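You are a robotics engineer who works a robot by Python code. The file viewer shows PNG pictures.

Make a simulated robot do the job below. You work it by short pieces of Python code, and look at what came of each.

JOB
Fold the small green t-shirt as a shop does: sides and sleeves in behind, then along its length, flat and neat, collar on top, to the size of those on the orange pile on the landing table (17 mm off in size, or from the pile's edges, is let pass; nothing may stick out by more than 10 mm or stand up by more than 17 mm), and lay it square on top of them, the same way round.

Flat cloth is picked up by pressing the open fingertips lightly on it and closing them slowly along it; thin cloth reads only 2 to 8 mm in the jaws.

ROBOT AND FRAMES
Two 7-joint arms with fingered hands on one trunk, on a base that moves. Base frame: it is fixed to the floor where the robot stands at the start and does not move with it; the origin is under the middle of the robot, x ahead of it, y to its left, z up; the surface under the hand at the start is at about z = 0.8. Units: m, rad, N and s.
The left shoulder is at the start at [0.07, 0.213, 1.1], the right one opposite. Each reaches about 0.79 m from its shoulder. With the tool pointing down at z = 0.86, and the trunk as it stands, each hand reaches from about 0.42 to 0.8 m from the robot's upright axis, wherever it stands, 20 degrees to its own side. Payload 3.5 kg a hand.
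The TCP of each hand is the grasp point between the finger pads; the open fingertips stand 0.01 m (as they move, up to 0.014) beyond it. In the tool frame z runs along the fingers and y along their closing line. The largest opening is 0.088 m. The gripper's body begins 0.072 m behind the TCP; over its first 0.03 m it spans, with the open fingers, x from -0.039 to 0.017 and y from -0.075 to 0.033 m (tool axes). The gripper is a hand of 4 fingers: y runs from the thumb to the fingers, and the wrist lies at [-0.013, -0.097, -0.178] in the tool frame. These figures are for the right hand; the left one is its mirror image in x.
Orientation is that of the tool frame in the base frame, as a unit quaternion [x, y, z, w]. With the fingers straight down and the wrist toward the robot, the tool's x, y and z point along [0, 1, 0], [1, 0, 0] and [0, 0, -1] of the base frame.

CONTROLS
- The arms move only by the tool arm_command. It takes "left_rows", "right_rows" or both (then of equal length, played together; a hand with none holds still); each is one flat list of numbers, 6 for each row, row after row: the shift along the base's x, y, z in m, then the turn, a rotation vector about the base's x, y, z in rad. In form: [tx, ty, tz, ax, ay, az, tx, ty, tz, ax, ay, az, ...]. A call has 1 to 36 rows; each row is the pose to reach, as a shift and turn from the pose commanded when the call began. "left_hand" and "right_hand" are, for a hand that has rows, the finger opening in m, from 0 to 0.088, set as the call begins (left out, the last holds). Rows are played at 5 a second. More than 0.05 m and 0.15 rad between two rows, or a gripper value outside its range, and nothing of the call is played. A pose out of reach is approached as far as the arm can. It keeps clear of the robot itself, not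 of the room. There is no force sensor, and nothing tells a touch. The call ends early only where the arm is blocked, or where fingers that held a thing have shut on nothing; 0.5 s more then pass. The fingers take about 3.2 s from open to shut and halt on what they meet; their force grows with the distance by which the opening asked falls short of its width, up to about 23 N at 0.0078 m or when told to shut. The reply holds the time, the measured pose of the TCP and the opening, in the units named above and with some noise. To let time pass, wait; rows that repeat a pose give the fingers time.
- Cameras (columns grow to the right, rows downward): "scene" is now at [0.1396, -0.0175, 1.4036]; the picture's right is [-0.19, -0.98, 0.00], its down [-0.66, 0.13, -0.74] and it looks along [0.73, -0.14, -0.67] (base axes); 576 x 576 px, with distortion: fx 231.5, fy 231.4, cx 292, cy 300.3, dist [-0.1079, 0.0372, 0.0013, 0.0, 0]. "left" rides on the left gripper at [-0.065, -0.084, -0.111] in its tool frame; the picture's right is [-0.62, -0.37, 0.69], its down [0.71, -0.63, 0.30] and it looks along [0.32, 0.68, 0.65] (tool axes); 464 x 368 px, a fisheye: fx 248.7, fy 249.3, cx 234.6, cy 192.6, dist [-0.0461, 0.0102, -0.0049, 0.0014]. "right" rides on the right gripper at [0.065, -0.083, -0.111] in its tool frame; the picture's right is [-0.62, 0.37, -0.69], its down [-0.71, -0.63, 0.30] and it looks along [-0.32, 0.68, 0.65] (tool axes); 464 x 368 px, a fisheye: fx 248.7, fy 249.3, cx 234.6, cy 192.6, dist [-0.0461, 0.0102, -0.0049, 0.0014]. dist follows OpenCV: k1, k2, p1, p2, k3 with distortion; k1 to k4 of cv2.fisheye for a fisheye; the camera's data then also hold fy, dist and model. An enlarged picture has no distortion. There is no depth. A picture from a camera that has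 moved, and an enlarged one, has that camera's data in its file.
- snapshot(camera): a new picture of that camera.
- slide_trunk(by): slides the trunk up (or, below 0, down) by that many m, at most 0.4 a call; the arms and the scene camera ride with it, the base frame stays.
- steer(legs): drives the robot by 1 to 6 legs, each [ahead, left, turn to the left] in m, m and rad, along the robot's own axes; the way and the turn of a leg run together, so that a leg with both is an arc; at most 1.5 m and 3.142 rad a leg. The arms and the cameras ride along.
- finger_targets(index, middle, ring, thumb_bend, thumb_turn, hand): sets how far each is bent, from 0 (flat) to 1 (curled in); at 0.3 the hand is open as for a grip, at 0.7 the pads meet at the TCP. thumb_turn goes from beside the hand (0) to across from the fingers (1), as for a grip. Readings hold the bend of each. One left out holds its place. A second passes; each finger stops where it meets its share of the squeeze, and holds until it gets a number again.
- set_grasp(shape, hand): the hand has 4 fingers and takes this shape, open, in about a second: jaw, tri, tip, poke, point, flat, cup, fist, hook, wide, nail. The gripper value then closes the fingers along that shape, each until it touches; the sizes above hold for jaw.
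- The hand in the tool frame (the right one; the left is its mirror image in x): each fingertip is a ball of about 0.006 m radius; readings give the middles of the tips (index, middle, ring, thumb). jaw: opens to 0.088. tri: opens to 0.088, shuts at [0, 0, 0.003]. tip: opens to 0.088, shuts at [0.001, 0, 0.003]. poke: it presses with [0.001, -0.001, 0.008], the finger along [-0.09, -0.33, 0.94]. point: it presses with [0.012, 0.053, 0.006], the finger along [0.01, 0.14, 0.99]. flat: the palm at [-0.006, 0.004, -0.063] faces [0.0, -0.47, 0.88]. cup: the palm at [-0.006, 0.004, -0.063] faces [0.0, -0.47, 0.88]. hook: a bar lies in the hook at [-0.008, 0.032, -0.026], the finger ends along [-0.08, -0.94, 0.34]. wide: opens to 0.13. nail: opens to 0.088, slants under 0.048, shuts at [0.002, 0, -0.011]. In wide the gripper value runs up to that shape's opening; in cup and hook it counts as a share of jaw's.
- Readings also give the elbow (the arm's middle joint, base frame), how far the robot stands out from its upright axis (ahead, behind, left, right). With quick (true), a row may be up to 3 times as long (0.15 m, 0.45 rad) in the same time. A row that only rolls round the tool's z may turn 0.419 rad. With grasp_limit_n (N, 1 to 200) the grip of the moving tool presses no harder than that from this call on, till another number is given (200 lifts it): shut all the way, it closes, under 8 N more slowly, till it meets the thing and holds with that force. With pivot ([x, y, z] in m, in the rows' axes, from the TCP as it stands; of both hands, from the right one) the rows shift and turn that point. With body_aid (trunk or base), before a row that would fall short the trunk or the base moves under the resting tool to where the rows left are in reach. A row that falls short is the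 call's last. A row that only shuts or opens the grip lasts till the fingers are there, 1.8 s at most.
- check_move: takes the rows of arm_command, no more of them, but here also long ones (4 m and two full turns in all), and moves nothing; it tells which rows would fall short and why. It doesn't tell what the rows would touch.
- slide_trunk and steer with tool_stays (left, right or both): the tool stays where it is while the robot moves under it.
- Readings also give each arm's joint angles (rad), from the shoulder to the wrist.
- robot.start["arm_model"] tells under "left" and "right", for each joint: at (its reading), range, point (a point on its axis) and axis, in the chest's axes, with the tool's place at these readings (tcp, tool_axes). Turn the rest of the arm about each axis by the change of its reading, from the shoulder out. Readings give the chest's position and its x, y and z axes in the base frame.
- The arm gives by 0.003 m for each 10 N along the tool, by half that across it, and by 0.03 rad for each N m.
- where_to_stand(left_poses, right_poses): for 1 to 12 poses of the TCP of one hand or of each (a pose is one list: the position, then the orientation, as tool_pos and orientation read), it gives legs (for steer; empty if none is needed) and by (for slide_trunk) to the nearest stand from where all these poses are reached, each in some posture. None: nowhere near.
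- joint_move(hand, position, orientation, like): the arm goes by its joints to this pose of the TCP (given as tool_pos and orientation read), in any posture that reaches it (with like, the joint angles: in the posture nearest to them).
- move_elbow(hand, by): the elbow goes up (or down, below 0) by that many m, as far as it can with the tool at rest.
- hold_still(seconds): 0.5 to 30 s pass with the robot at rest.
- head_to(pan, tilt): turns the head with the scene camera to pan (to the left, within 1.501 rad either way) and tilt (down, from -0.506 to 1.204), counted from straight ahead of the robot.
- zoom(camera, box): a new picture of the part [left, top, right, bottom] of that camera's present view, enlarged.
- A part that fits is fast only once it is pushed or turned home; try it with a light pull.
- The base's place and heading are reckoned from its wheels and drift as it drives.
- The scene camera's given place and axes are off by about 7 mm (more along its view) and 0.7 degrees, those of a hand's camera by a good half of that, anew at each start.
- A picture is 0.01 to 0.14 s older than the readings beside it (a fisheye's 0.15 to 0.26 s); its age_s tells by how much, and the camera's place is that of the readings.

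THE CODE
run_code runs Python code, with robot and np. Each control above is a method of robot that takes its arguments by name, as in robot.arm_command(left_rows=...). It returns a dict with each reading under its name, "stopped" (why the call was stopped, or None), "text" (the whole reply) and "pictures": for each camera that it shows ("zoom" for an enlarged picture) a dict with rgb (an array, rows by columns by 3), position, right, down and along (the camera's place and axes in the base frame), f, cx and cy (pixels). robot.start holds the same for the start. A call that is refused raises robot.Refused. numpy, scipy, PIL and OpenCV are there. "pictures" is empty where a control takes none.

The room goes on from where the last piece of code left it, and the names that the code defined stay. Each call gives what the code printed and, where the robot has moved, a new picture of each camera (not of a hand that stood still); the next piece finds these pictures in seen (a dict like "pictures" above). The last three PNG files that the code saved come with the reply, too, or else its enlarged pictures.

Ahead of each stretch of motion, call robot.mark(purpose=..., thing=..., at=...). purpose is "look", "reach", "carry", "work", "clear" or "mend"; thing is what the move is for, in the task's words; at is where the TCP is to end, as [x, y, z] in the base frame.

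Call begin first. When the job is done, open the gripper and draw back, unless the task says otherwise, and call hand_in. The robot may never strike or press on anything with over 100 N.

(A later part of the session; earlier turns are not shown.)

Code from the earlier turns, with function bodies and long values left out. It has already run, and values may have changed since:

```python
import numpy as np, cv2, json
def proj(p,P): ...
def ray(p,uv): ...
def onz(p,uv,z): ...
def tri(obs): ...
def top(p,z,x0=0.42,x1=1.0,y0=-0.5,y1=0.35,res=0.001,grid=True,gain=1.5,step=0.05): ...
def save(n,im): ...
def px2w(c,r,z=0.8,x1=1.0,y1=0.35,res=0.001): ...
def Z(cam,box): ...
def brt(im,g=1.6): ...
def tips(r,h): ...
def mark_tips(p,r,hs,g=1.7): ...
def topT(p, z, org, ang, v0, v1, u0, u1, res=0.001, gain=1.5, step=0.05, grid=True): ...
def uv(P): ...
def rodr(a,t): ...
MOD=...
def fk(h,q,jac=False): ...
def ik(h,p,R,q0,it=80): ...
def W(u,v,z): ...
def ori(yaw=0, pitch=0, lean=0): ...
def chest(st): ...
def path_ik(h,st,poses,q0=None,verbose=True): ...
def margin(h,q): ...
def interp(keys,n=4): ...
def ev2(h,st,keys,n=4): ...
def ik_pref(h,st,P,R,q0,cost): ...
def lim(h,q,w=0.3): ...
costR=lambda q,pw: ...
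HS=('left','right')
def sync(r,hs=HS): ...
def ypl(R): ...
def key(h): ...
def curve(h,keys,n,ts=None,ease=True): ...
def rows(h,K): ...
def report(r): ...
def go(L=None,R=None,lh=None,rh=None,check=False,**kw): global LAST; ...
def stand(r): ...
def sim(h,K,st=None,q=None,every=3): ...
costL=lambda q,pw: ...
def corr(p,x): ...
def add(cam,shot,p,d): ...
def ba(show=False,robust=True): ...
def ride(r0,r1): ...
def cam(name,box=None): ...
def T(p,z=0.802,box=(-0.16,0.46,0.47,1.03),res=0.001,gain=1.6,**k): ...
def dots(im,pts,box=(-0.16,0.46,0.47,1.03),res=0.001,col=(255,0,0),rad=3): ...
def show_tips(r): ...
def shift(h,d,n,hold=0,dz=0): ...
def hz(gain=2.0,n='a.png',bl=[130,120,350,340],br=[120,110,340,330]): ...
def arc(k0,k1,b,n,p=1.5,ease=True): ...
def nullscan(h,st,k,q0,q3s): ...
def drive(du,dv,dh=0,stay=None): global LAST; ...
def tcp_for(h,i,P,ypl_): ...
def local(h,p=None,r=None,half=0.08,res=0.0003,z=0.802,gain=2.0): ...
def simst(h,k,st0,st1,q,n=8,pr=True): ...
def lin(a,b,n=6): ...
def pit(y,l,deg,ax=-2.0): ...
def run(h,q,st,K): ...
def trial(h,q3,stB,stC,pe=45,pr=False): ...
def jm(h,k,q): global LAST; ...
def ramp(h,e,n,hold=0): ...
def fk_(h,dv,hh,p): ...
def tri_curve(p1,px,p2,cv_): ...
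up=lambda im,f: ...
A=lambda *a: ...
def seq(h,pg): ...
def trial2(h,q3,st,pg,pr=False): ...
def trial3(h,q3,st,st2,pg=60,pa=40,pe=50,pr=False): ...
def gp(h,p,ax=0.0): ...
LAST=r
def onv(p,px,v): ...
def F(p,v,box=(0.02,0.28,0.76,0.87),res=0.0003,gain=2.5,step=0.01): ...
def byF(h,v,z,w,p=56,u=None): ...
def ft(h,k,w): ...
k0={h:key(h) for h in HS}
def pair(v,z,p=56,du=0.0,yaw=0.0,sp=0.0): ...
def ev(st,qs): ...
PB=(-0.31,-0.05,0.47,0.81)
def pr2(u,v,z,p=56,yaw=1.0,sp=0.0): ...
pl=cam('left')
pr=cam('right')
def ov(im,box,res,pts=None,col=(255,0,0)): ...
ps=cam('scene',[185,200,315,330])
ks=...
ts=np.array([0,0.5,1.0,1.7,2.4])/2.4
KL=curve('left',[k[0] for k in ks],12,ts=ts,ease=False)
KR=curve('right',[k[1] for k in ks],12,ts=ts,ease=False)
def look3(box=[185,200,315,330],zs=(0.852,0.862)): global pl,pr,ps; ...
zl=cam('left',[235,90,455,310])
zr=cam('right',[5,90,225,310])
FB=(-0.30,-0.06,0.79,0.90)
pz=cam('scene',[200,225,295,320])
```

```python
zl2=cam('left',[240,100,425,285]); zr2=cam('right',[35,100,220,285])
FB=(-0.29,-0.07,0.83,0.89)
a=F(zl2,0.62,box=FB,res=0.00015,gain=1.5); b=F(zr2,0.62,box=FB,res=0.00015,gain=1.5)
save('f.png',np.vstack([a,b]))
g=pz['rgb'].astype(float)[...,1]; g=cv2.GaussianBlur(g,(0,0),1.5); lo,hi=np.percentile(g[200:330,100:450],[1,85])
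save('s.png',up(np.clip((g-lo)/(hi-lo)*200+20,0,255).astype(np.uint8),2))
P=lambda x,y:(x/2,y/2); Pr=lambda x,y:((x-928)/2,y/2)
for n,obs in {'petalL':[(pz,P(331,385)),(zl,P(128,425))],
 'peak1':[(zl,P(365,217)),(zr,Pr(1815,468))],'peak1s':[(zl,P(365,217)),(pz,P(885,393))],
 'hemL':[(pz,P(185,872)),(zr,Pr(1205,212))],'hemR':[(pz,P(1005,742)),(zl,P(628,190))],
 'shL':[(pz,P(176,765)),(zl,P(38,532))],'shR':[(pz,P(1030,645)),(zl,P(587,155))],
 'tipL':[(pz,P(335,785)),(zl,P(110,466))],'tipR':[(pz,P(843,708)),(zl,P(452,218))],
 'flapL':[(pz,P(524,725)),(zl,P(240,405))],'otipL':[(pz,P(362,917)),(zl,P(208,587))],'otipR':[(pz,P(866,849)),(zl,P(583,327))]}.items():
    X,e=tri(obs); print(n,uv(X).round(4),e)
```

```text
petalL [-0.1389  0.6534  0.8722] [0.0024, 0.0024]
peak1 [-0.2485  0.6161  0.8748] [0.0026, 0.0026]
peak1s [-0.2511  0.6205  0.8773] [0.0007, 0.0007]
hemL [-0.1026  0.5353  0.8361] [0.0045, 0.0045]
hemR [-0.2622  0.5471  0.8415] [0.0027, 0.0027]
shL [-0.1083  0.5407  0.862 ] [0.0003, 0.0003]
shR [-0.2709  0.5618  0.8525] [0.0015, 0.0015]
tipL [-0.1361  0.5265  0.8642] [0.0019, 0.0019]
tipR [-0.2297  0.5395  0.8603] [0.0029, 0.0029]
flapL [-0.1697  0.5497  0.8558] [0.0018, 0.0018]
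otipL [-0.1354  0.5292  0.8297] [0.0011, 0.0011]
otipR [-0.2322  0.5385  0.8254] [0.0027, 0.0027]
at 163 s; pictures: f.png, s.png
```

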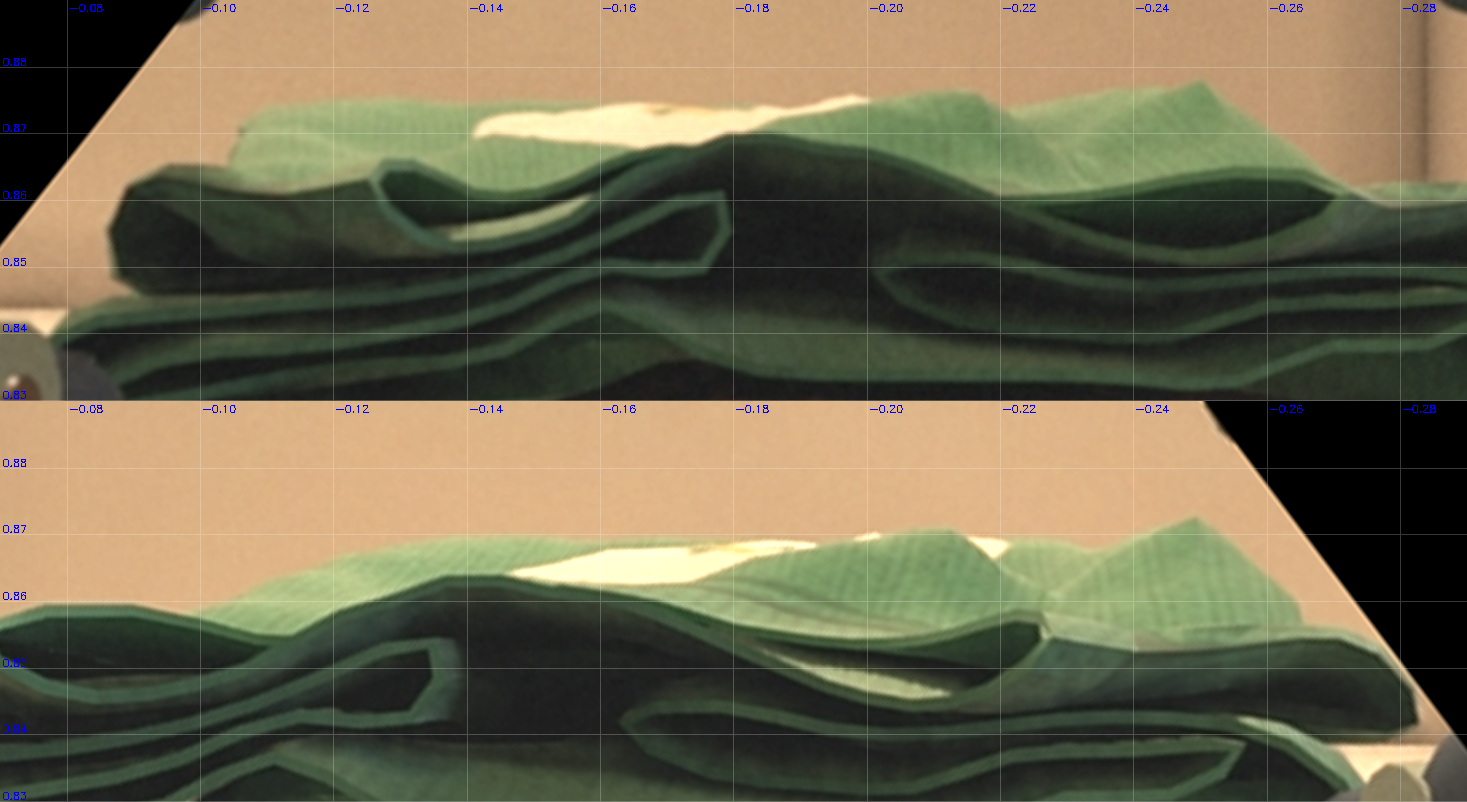

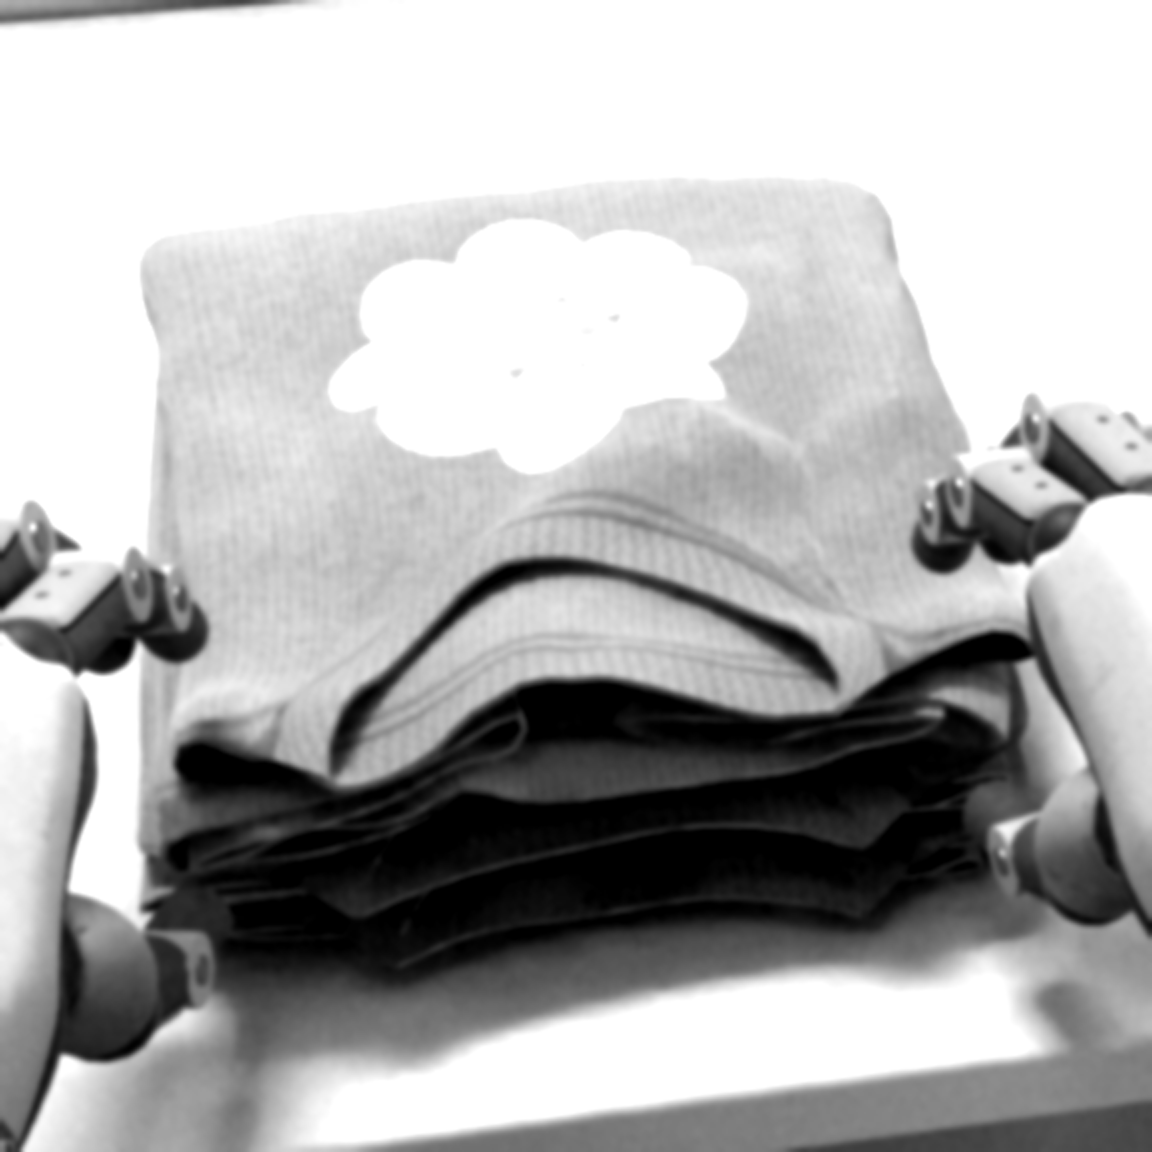

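```python
print(np.round(MOD['left']['range'],2).tolist() if 'range' in MOD['left'] else MOD['left'].keys())
SH={'right':np.array([[0.005,0.006,0.003],[-0.009,0.006,0.003],[-0.023,0.006,0],[0,-0.007,0.003]])}
SH['left']=SH['right']*[-1,1,1]
for p in (56,45,38,30,20):
    print('pitch',p)
    for h,u in (('left',-0.122),('right',-0.243)):
        o=gp(h,p); R=ori(*o); print('  ',h,(uv(W(0,0,0)+SH[h]@R.T)*1000).round(1).tolist())
        for tz in (0.879,0.96):
            st=stand(LAST); st=(st[0],st[1],st[2],tz)
            K=curve(h,[[u,0.585,0.895]+o,[u,0.585,0.87]+o],8)
            oo=path_ik(h,st,[(W(*k[:3]),ori(*k[3:6])) for k in K],LAST[h+'_joint angles'],False)
            print('      trunk',tz,round(oo[-1][1],3),oo[-1][0].round(2),oo[-1][2][3].round(2))
```

```text
dict_keys(['at', 'P', 'A', 'tcp', 'R', 'rng'])
pitch 56
   left [[-5.6, 4.8, 4.0], [8.0, 7.6, 2.1], [22.3, 8.0, 1.9], [-0.7, -1.5, -7.4]]
      trunk 0.879 0.0 [2.55 0.07 0.44 2.05 0.26 1.09 0.06] [0.04 0.23 1.11]
      trunk 0.96 0.0 [ 2.35 -0.13  0.35  2.01  0.47  1.28  0.42] [-0.02  0.28  1.15]
   right [[5.6, 4.7, 4.1], [-7.9, 7.7, 2.1], [-22.2, 8.3, 1.6], [0.8, -1.5, -7.4]]
      trunk 0.879 0.0 [2.57 0.07 0.4  2.06 0.18 1.09 0.03] [-0.4   0.23  1.11]
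      trunk 0.96 0.0 [ 2.35 -0.03  0.31  2.03  0.06  1.3   0.  ] [-0.38  0.28  1.15]
pitch 45
   left [[-5.6, 5.4, 3.0], [8.0, 7.8, 0.6], [22.3, 8.2, 0.3], [-0.7, -2.9, -7.0]]
      trunk 0.879 0.0 [2.6  0.16 0.53 2.01 0.33 0.79 0.04] [0.06 0.22 1.12]
      trunk 0.96 0.0 [ 2.47 -0.12  0.31  2.02  0.23  0.99  0.28] [-0.01  0.25  1.17]
   right [[5.6, 5.4, 3.1], [-7.9, 7.9, 0.5], [-22.2, 8.5, 0.0], [0.8, -2.9, -7.0]]
      trunk 0.879 0.0 [2.63 0.12 0.45 2.02 0.25 0.79 0.07] [-0.42  0.22  1.12]
      trunk 0.96 0.0 [2.42 0.07 0.4  2.02 0.17 1.01 0.03] [-0.4   0.27  1.16]
pitch 38
   left [[-5.6, 5.8, 2.4], [8.0, 7.9, -0.3], [22.3, 8.2, -0.7], [-0.7, -3.7, -6.6]]
      trunk 0.879 0.0 [2.62 0.19 0.56 1.96 0.37 0.6  0.04] [0.07 0.22 1.12]
      trunk 0.96 0.0 [ 2.51 -0.04  0.34  1.99  0.2   0.8   0.2 ] [0.01 0.25 1.18]
   right [[5.6, 5.7, 2.4], [-7.9, 7.9, -0.4], [-22.2, 8.4, -1.0], [0.8, -3.7, -6.6]]
      trunk 0.879 0.0 [2.66 0.14 0.47 1.97 0.28 0.59 0.08] [-0.42  0.21  1.13]
      trunk 0.96 0.0 [2.46 0.09 0.42 2.   0.21 0.82 0.06] [-0.41  0.26  1.17]
pitch 30
   left [[-5.6, 6.0, 1.5], [8.0, 7.7, -1.4], [22.3, 8.0, -1.8], [-0.7, -4.6, -6.0]]
      trunk 0.879 0.0 [2.63 0.21 0.59 1.89 0.4  0.38 0.04] [0.08 0.21 1.12]
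      trunk 0.96 0.0 [2.53 0.03 0.39 1.94 0.22 0.58 0.15] [0.03 0.24 1.19]
   right [[5.6, 6.0, 1.6], [-7.9, 7.8, -1.5], [-22.2, 8.2, -2.2], [0.8, -4.6, -6.0]]
      trunk 0.879 0.0 [2.67 0.16 0.5  1.9  0.3  0.37 0.08] [-0.43  0.21  1.13]
      trunk 0.96 0.0 [2.5  0.11 0.45 1.95 0.24 0.6  0.08] [-0.42  0.25  1.18]
pitch 20
   left [[-5.6, 6.2, 0.5], [8.0, 7.4, -2.7], [22.3, 7.5, -3.2], [-0.7, -5.6, -5.1]]
      trunk 0.879 0.0 [2.62 0.21 0.62 1.77 0.43 0.1  0.03] [0.08 0.22 1.12]
      trunk 0.96 0.0 [2.52 0.1  0.46 1.85 0.27 0.31 0.11] [0.05 0.24 1.18]
   right [[5.6, 6.2, 0.5], [-7.9, 7.4, -2.9], [-22.2, 7.7, -3.5], [0.8, -5.6, -5.1]]
      trunk 0.879 0.0 [2.65 0.17 0.53 1.78 0.34 0.09 0.07] [-0.43  0.21  1.13]
      trunk 0.96 0.0 [2.51 0.14 0.47 1.86 0.27 0.31 0.09] [-0.42  0.24  1.18]
at 163 s; pictures: none, as the robot has not moved
```

```python
def kk(h,u,v,z,p): 
    return [u-0.002,v+(0.001 if h=='left' else -0.002),z+(-0.001 if h=='left' else -0.0065)]+gp(h,p)
ts=np.array([0,0.6,1.2,1.7,2.4])/2.4
KL=curve('left',[kk('left',-0.108,0.536,0.888,49),kk('left',-0.118,0.562,0.901,37),kk('left',-0.126,0.586,0.893,28),kk('left',-0.127,0.588,0.868,26)],12,ts=ts,ease=False)
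KR=curve('right',[kk('right',-0.254,0.536,0.888,49),kk('right',-0.247,0.562,0.901,37),kk('right',-0.242,0.588,0.893,28),kk('right',-0.241,0.590,0.869,26)],12,ts=ts,ease=False)
sim('left',KL,every=3); sim('right',KR,every=3)
for i,(a,b) in enumerate(zip(KL,KR)):
    w=max(0,0.04-0.0275*0.2*(i+1))
    cl=W(*a[:3])+ori(*a[3:])@np.array([-0.065,-0.084,-0.111]); cr=W(*b[:3])+ori(*b[3:])@np.array([0.065,-0.083,-0.111])
    print(i,round(w,3),ft('left',a,w),'cam gap',np.linalg.norm(cl-cr).round(3))
a,b=k0['left'],k0['right']; print(np.linalg.norm(W(*a[:3])+ori(*a[3:])@np.array([-0.065,-0.084,-0.111])-W(*b[:3])-ori(*b[3:])@np.array([0.065,-0.083,-0.111])))
go(KL,KR,check=True)
```

```text
l 0 [ -0.108   0.536   0.874 -10.604  54.996  -8.16 ] e 0.0 q [2.61 0.2  0.6  2.25 0.58 1.13 0.21] elb [0.07 0.22 1.12] j5 [-0.05  0.31  0.96]
l 3 [ -0.113   0.542   0.893 -10.267  46.28   -9.77 ] e 0.0 q [2.72 0.25 0.59 2.18 0.45 0.8  0.1 ] elb [0.09 0.19 1.13] j5 [-0.04  0.31  1.  ]
l 6 [ -0.124   0.574   0.898  -7.672  33.505 -11.731] e 0.0 q [2.69 0.23 0.62 1.92 0.44 0.38 0.05] elb [0.08 0.2  1.13] j5 [-0.05  0.35  1.04]
l 9 [ -0.129   0.588   0.884  -6.394  27.409 -12.48 ] e 0.0 q [2.63 0.2  0.62 1.81 0.43 0.24 0.04] elb [0.07 0.21 1.12] j5 [-0.06  0.37  1.04]
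l 11 [ -0.129   0.589   0.867  -6.238  26.687 -12.559] e 0.0 q [2.6  0.2  0.62 1.82 0.42 0.27 0.04] elb [0.07 0.22 1.12] j5 [-0.06  0.37  1.02]
r 0 [-0.258  0.534  0.868 12.958 55.118  8.734] e 0.0 q [2.66 0.16 0.42 2.27 0.21 1.15 0.02] elb [-0.43  0.21  1.13] j5 [-0.33  0.31  0.95]
r 3 [-0.254  0.539  0.887 10.678 46.409 10.459] e 0.0 q [2.75 0.22 0.53 2.2  0.38 0.83 0.11] elb [-0.44  0.19  1.14] j5 [-0.32  0.31  0.99]
r 6 [-0.247  0.572  0.893  8.238 33.624 12.564] e 0.0 q [2.72 0.22 0.55 1.96 0.36 0.4  0.06] elb [-0.44  0.19  1.13] j5 [-0.32  0.35  1.03]
r 9 [-0.243  0.587  0.878  6.867 27.515 13.367] e 0.0 q [2.66 0.2  0.55 1.84 0.35 0.25 0.05] elb [-0.44  0.21  1.13] j5 [-0.32  0.37  1.03]
r 11 [-0.243  0.588  0.862  6.699 26.791 13.452] e 0.0 q [2.63 0.19 0.54 1.85 0.34 0.28 0.05] elb [-0.44  0.22  1.12] j5 [-0.32  0.38  1.02]
0 0.035 [array([-0.108,  0.551,  0.889]), array([-0.109,  0.524,  0.851])] cam gap 0.08
1 0.029 [array([-0.109,  0.55 ,  0.893]), array([-0.109,  0.525,  0.861])] cam gap 0.078
2 0.024 [array([-0.111,  0.55 ,  0.896]), array([-0.111,  0.527,  0.87 ])] cam gap 0.076
3 0.018 [array([-0.113,  0.554,  0.899]), array([-0.113,  0.533,  0.878])] cam gap 0.072
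4 0.012 [array([-0.117,  0.562,  0.902]), array([-0.117,  0.544,  0.886])] cam gap 0.065
5 0.007 [array([-0.121,  0.571,  0.901]), array([-0.121,  0.556,  0.89 ])] cam gap 0.059
6 0.001 [array([-0.125,  0.581,  0.897]), array([-0.125,  0.569,  0.89 ])] cam gap 0.053
7 0 [array([-0.128,  0.591,  0.893]), array([-0.128,  0.58 ,  0.887])] cam gap 0.047
8 0 [array([-0.129,  0.593,  0.888]), array([-0.129,  0.583,  0.882])] cam gap 0.045
9 0 [array([-0.129,  0.594,  0.882]), array([-0.129,  0.583,  0.876])] cam gap 0.045
10 0 [array([-0.13 ,  0.595,  0.874]), array([-0.13 ,  0.584,  0.869])] cam gap 0.044
11 0 [array([-0.13 ,  0.595,  0.865]), array([-0.13 ,  0.584,  0.86 ])] cam gap 0.044
0.040819435312670335
every row is in reach
left fingertips at the last pose, as now bent (base frame): [[0.521, -0.348, 0.877], [0.527, -0.336, 0.875], [0.533, -0.322, 0.874], [0.479, -0.326, 0.854]]
right fingertips at the last pose, as now bent (base frame): [[0.483, -0.442, 0.874], [0.48, -0.456, 0.87], [0.475, -0.469, 0.869], [0.437, -0.43, 0.85]]
at 163 s; pictures: scene
```

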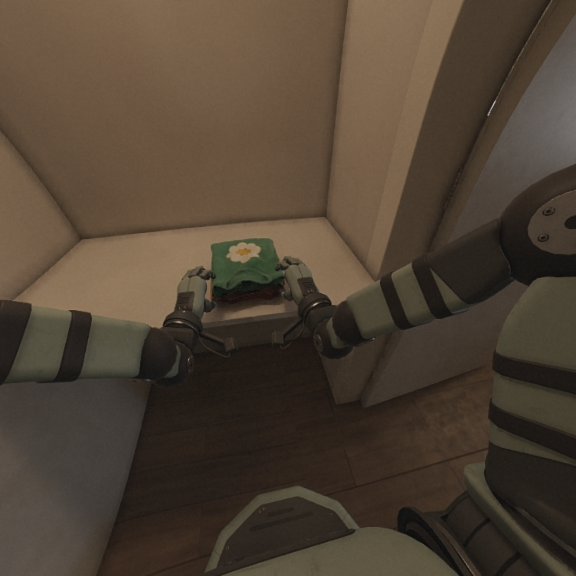

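```python
robot.mark(purpose="reach", thing="folded green t-shirt (top layer, to smooth it flat)", at=list(map(float,W(*KR[-1][:3]))))
r=go(KL,KR,lh=0.0,rh=0.0)
zl=cam('left',[150,60,420,330]); zr=cam('right',[40,60,310,330])
save('h.png',up(brt(np.hstack([zl['rgb'],zr['rgb']]),2.0),2))
ps=cam('scene',[185,200,315,330]); save('s.png',up(brt(ps['rgb'],2.0),2))
for h in HS: print(h,uv(tips(LAST,h)).round(3))
```

```text
t 166.3 stopped None base [-0.0838, -0.1632, -0.373] chest z 0.8782
left uvz [-0.1261  0.5889  0.8682] d(mm) [ 2.9 -0.1  1.2] ypl [ -6.3  26.8 -12.5] w 0.0 elbow [0.072 0.213 1.122] q [2.63 0.2  0.58 1.84 0.38 0.27 0.05]
right uvz [-0.2401  0.5875  0.8637] d(mm) [ 2.9 -0.5  1.2] ypl [ 6.9 27.1 13.5] w 0.0 elbow [-0.451  0.224  1.113] q [2.59 0.25 0.65 1.85 0.45 0.3  0.01]
left [[-0.132  0.59   0.867]
 [-0.119  0.591  0.864]
 [-0.103  0.591  0.863]
 [-0.126  0.586  0.865]]
right [[-0.235  0.587  0.863]
 [-0.247  0.588  0.859]
 [-0.262  0.589  0.858]
 [-0.241  0.583  0.859]]
at 166 s; pictures: scene, right, left, h.png, s.png
```

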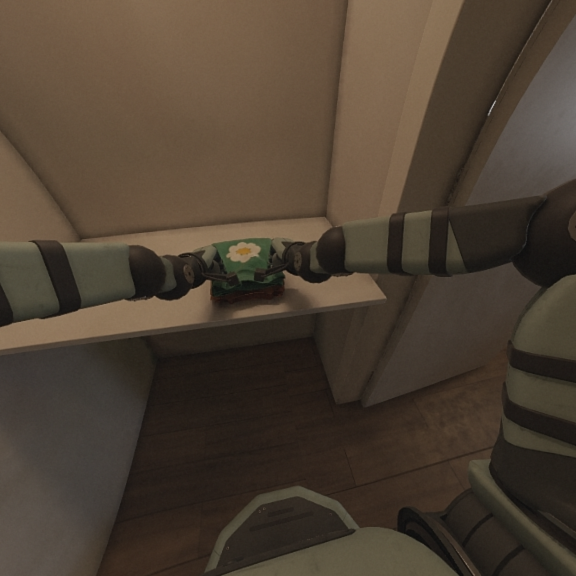

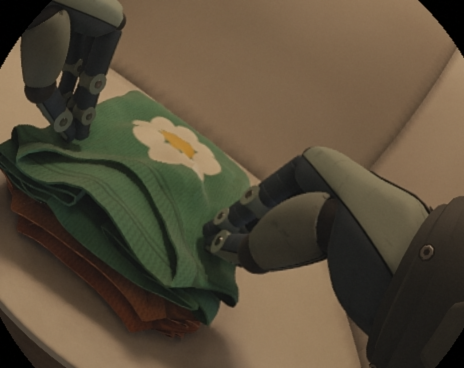

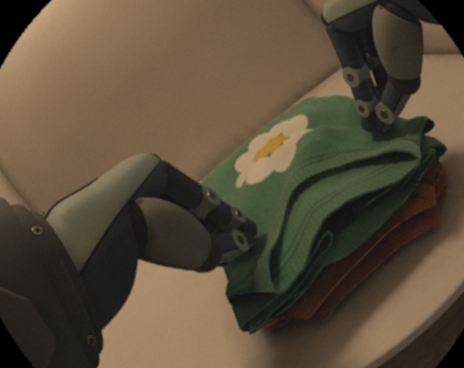

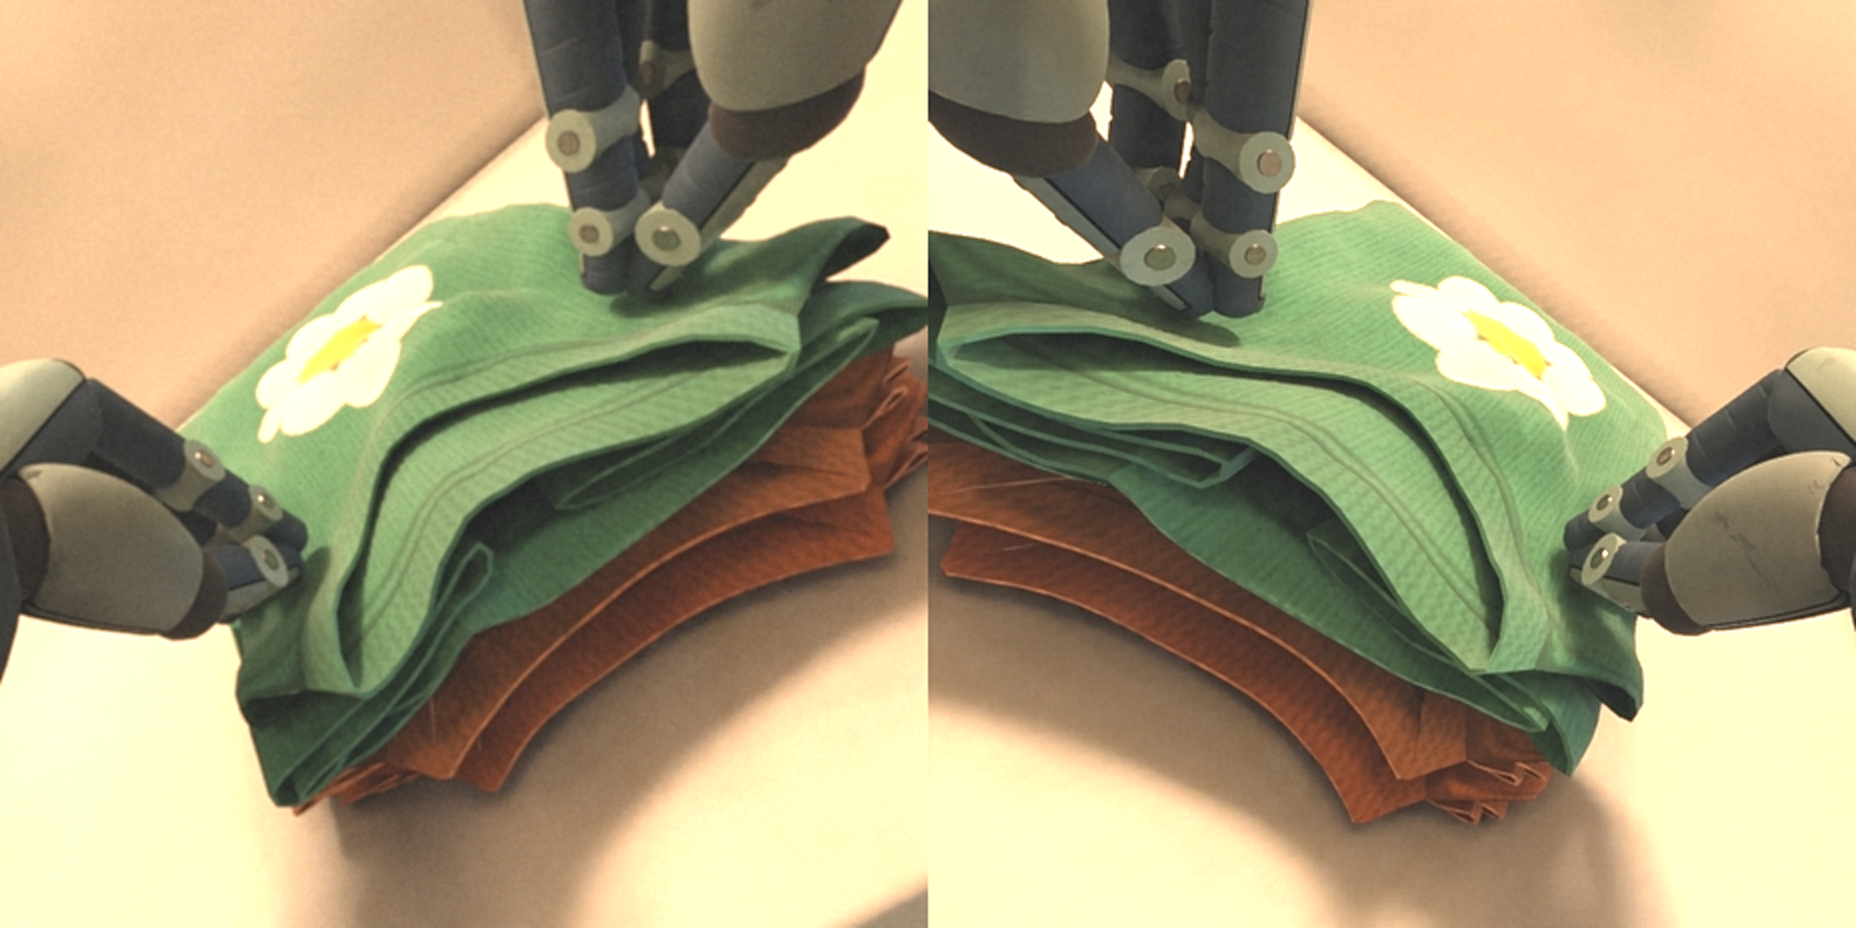

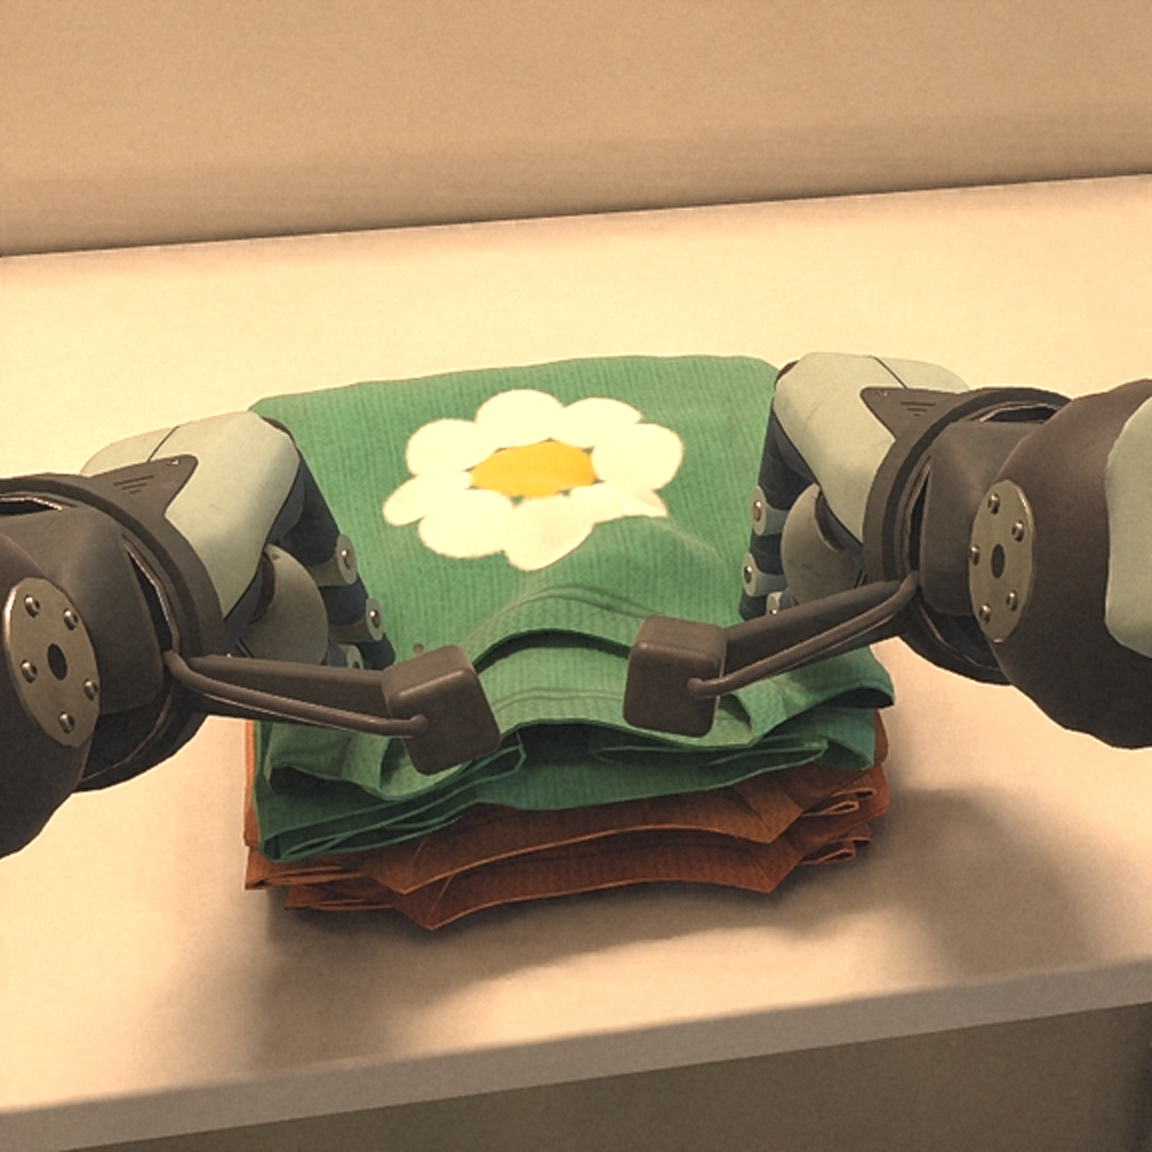

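```python
a=key('left'); b=key('right')
KL=curve('left',[a+[0.0005,0,-0.003,0,0,0],a+[0.0065,0,-0.0035,0,0,0]],6,ts=[0,0.3,1]); KR=curve('right',[b+[0,-0.0005,-0.002,0,0,0],b+[0,-0.0085,-0.0025,0,0,0]],6,ts=[0,0.3,1])
robot.mark(purpose="work", thing="folded green t-shirt (smooth the top flat)", at=list(map(float,W(*KR[-1][:3]))))
r=go(KL,KR)
zl=cam('left',[150,60,420,330]); zr=cam('right',[40,60,310,330])
save('h.png',up(brt(np.hstack([zl['rgb'],zr['rgb']]),1.8),2))
ps=cam('scene',[185,200,315,330]); save('s.png',up(brt(ps['rgb'],1.8),2))
```

```text
t 168.5 stopped None base [-0.0838, -0.1632, -0.373] chest z 0.8782
left uvz [-0.121   0.5884  0.8642] d(mm) [ 1.5 -0.6  0.7] ypl [ -6.3  26.8 -12.5] w 0.0 elbow [0.077 0.214 1.121] q [2.63 0.21 0.56 1.86 0.37 0.28 0.04]
right uvz [-0.2403  0.5787  0.8613] d(mm) [ 2.7 -0.8  1.3] ypl [ 6.9 27.1 13.5] w 0.0 elbow [-0.454  0.221  1.115] q [2.6  0.26 0.66 1.89 0.46 0.32 0.03]
at 169 s; pictures: scene, right, left, h.png, s.png
```

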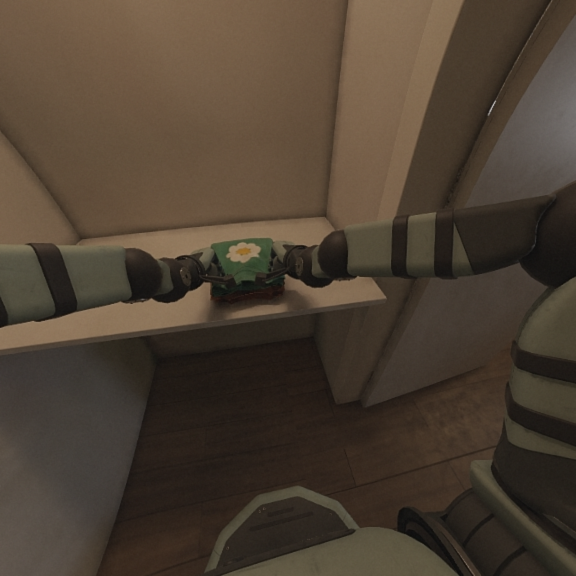

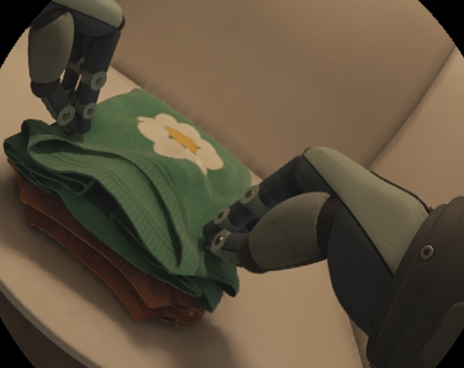

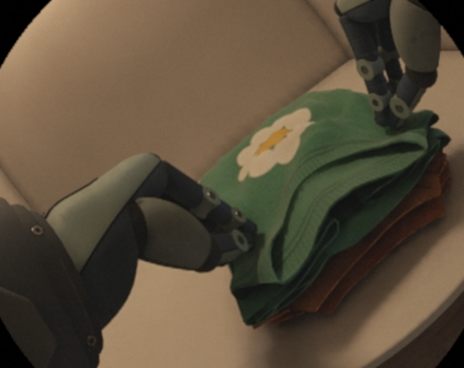

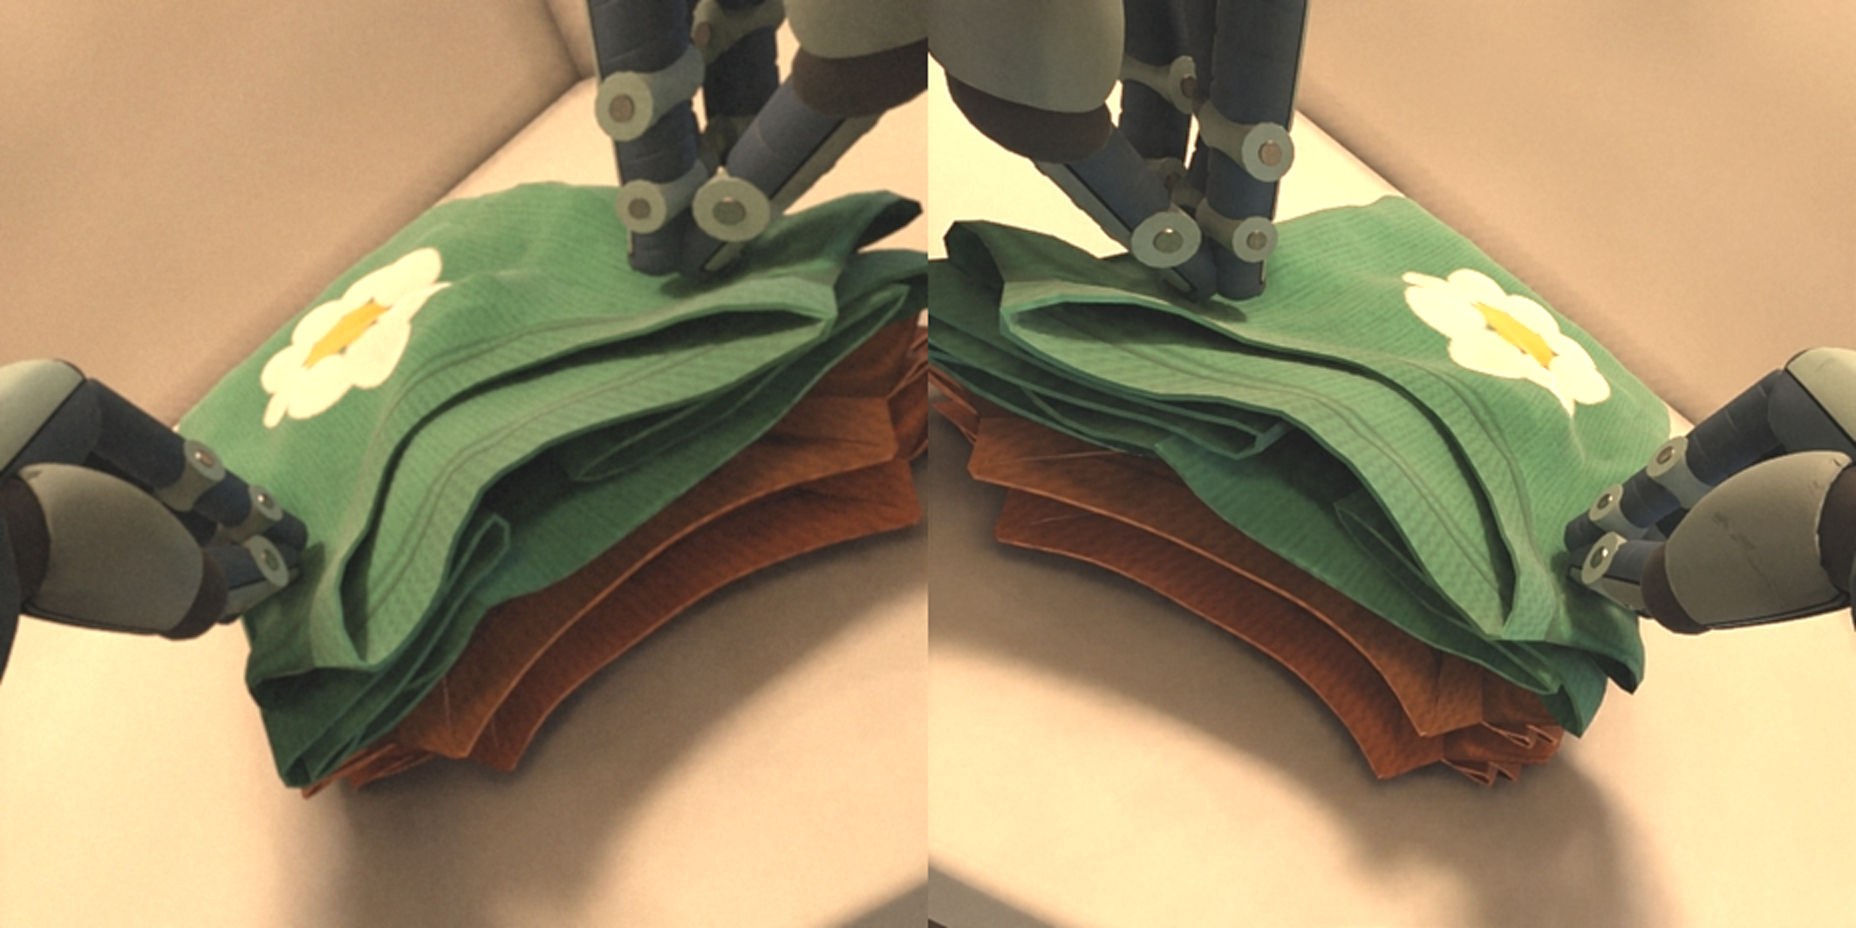

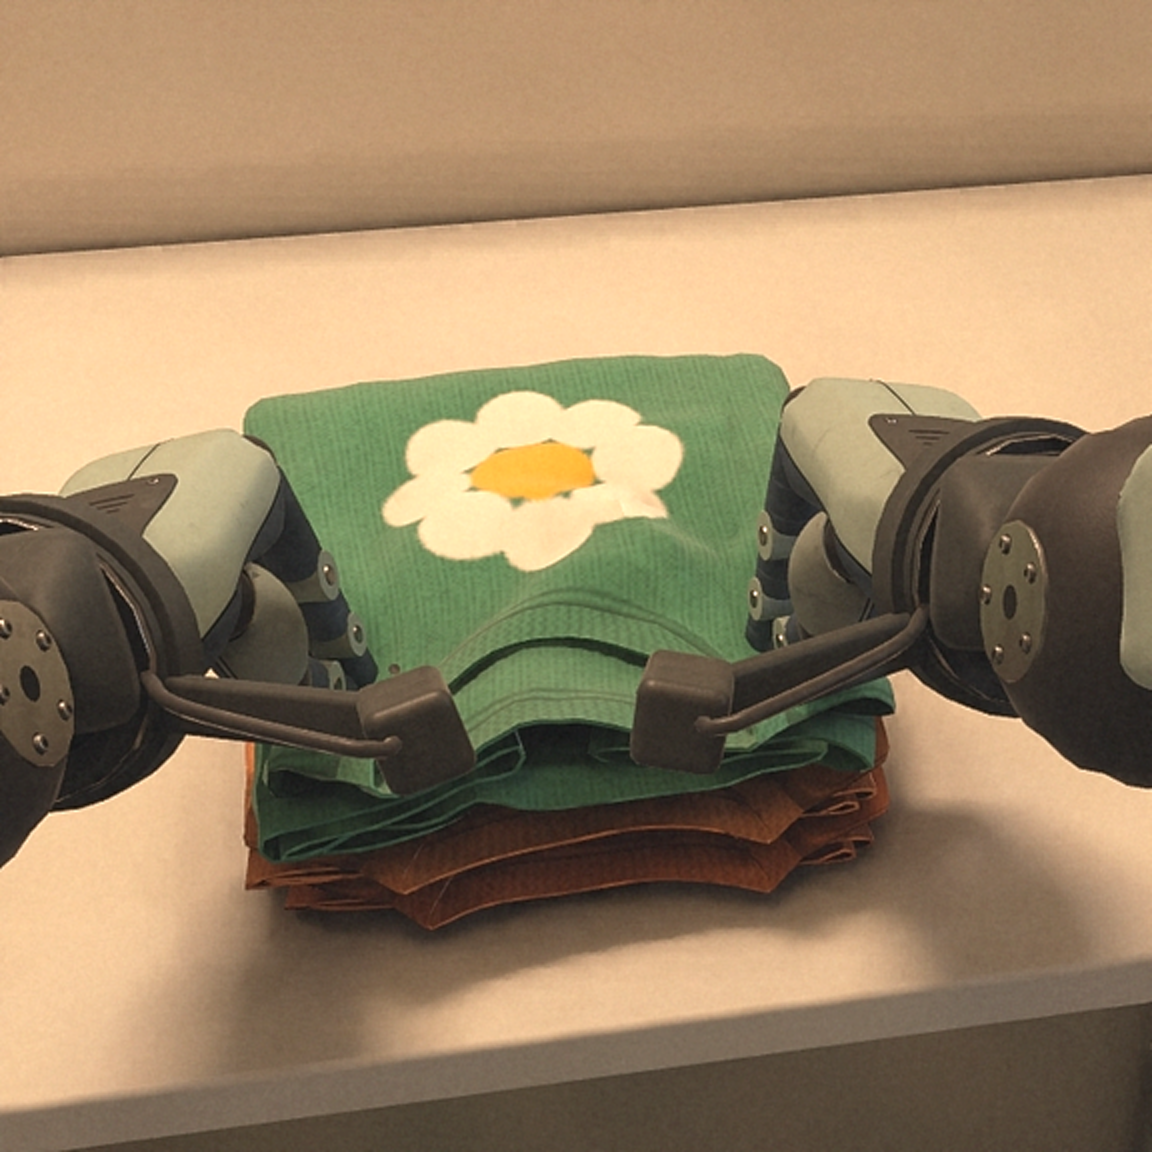

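```python
pz=cam('scene',[200,225,295,320]); save('s.png',up(brt(pz['rgb'],1.8),2))
B=(-0.30,-0.07,0.50,0.78)
save('t.png',np.hstack([ov(T(p,0.86+dz,box=B,res=0.0004,step=0.02,gain=1.8),B,0.0004) for p,dz in ((cam('left'),0),(pz,-0.002),(cam('right'),-0.006))]))
```

```text
at 169 s; pictures: s.png, t.png
```

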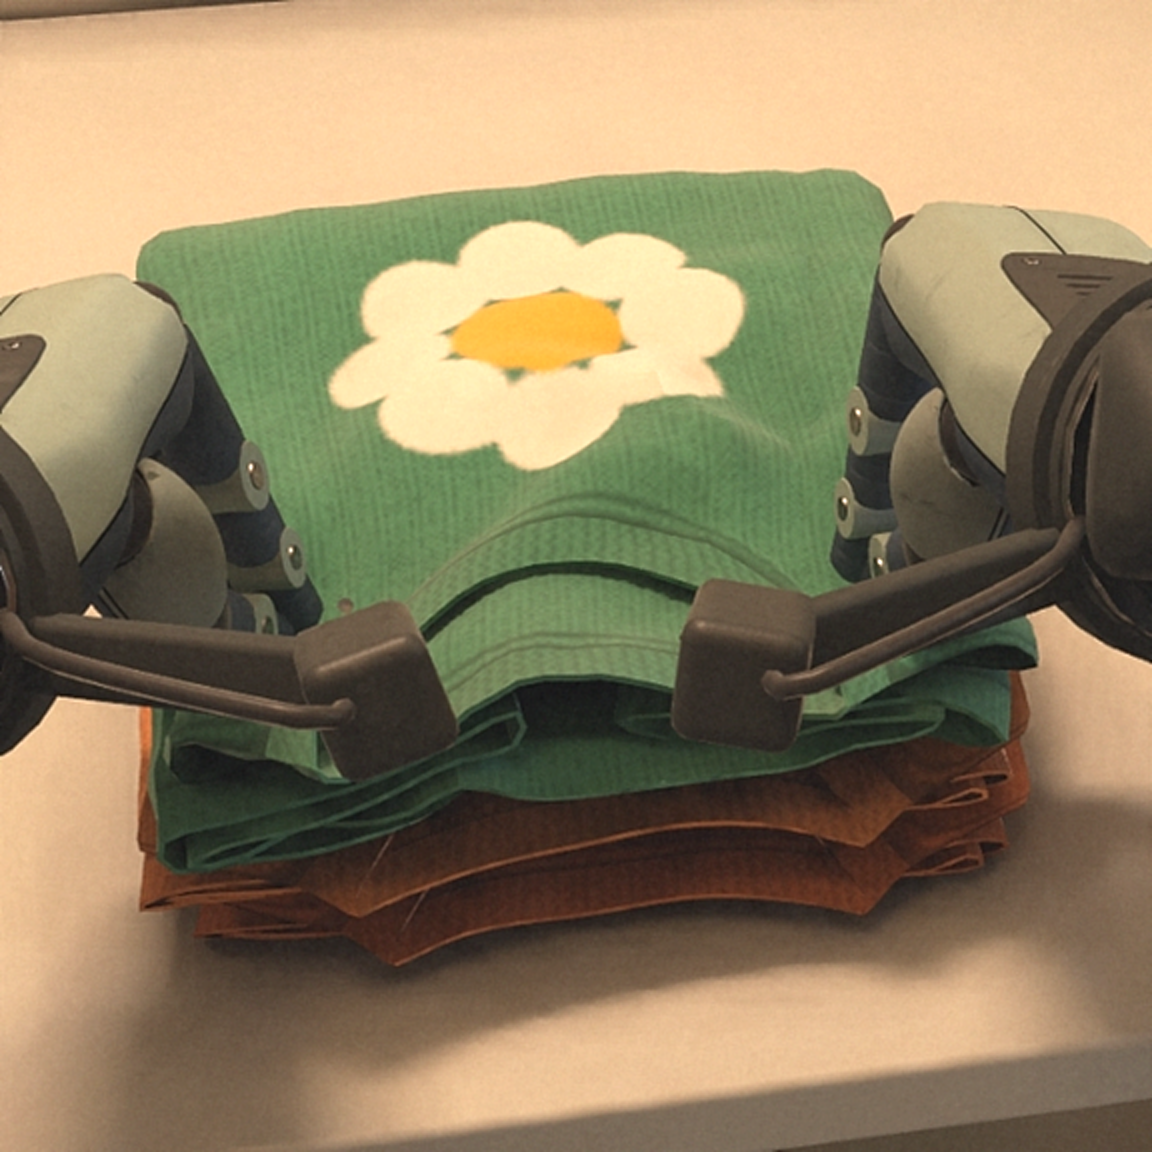

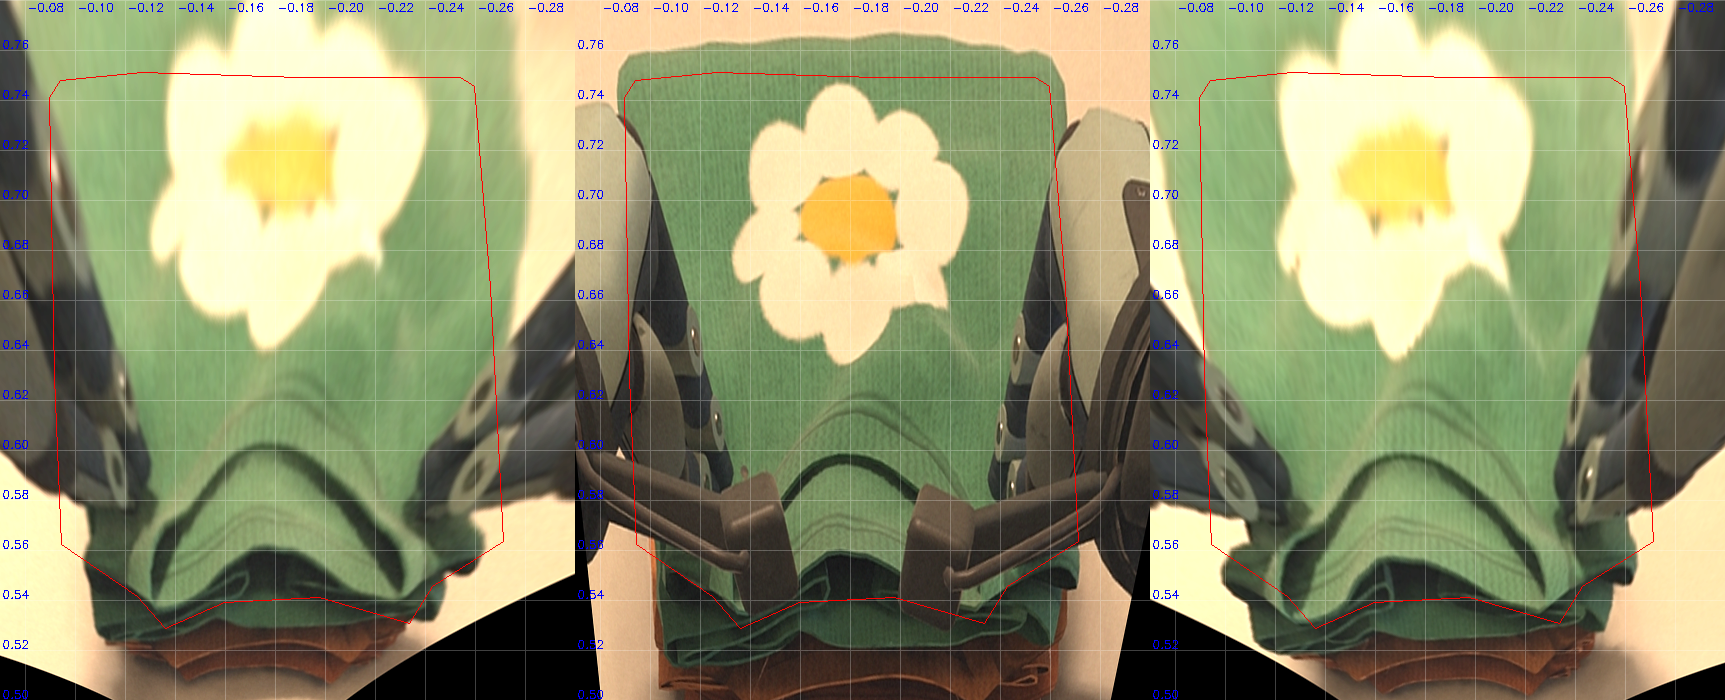

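```python
for n,obs in {'g hemL':[(pz,P(176,871)),(zl,P(290,785))],'o hemL':[(pz,P(141,910)),(zl,P(305,798))],'o tipL':[(pz,P(362,917)),(zl,P(465,757))],
 'g tipL':[(pz,P(330,783)),(zl,P(365,668)),],'g shL':[(pz,P(170,765)),(zl,P(248,692))],
 'g hemR':[(pz,P(1008,740)),(zr,Pr(1578,736))],'g shR':[(pz,P(1038,662)),(zr,Pr(1635,692))],'g tipR':[(pz,P(843,712)),(zr,Pr(1505,638))],'o tipR':[(pz,P(866,846)),(zr,Pr(1422,735))],'o shR':[(pz,P(1029,718)),(zr,Pr(1562,735))],
 'g tipR(l)':[(pz,P(843,712)),(zl,P(830,322))],'g shR(l)':[(pz,P(1038,662)),(zl,P(921,208))],'o tipR(l)':[(pz,P(866,846)),(zl,P(898,457))],
 'petalL':[(pz,P(329,388)),(zl,P(266,424))],'ridge':[(pz,P(722,395)),(zl,P(448,283))],'yolk':[(pz,P(538,330)),(zl,P(345,335))]}.items():
    X,e=tri(obs); print(n,uv(X).round(4),e)
```

```text
g hemL [-0.1022  0.5379  0.8419] [0.0031, 0.0031]
o hemL [-0.0899  0.5549  0.8174] [0.0016, 0.0016]
o tipL [-0.133   0.5406  0.8195] [0.0015, 0.0015]
g tipL [-0.1335  0.5361  0.859 ] [0.0029, 0.0029]
g shL [-0.1056  0.5477  0.8597] [0.0028, 0.0028]
g hemR [-0.2641  0.5503  0.8331] [0.0026, 0.0026]
g shR [-0.2742  0.5673  0.8395] [0.0019, 0.0019]
g tipR [-0.2307  0.5383  0.8557] [0.0017, 0.0017]
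o tipR [-0.2311  0.5305  0.8286] [0.0026, 0.0026]
o shR [-0.267   0.5582  0.8272] [0.0073, 0.0073]
g tipR(l) [-0.2322  0.5425  0.8561] [0.0017, 0.0017]
g shR(l) [-0.2737  0.5637  0.8465] [0.0016, 0.0016]
o tipR(l) [-0.2346  0.5418  0.8211] [0.0009, 0.0009]
petalL [-0.1343  0.6601  0.8673] [0.0008, 0.0008]
ridge [-0.2165  0.6473  0.8667] [0.0034, 0.0034]
yolk [-0.1797  0.6726  0.8701] [0.0011, 0.0011]
at 169 s; pictures: none, as the robot has not moved
```

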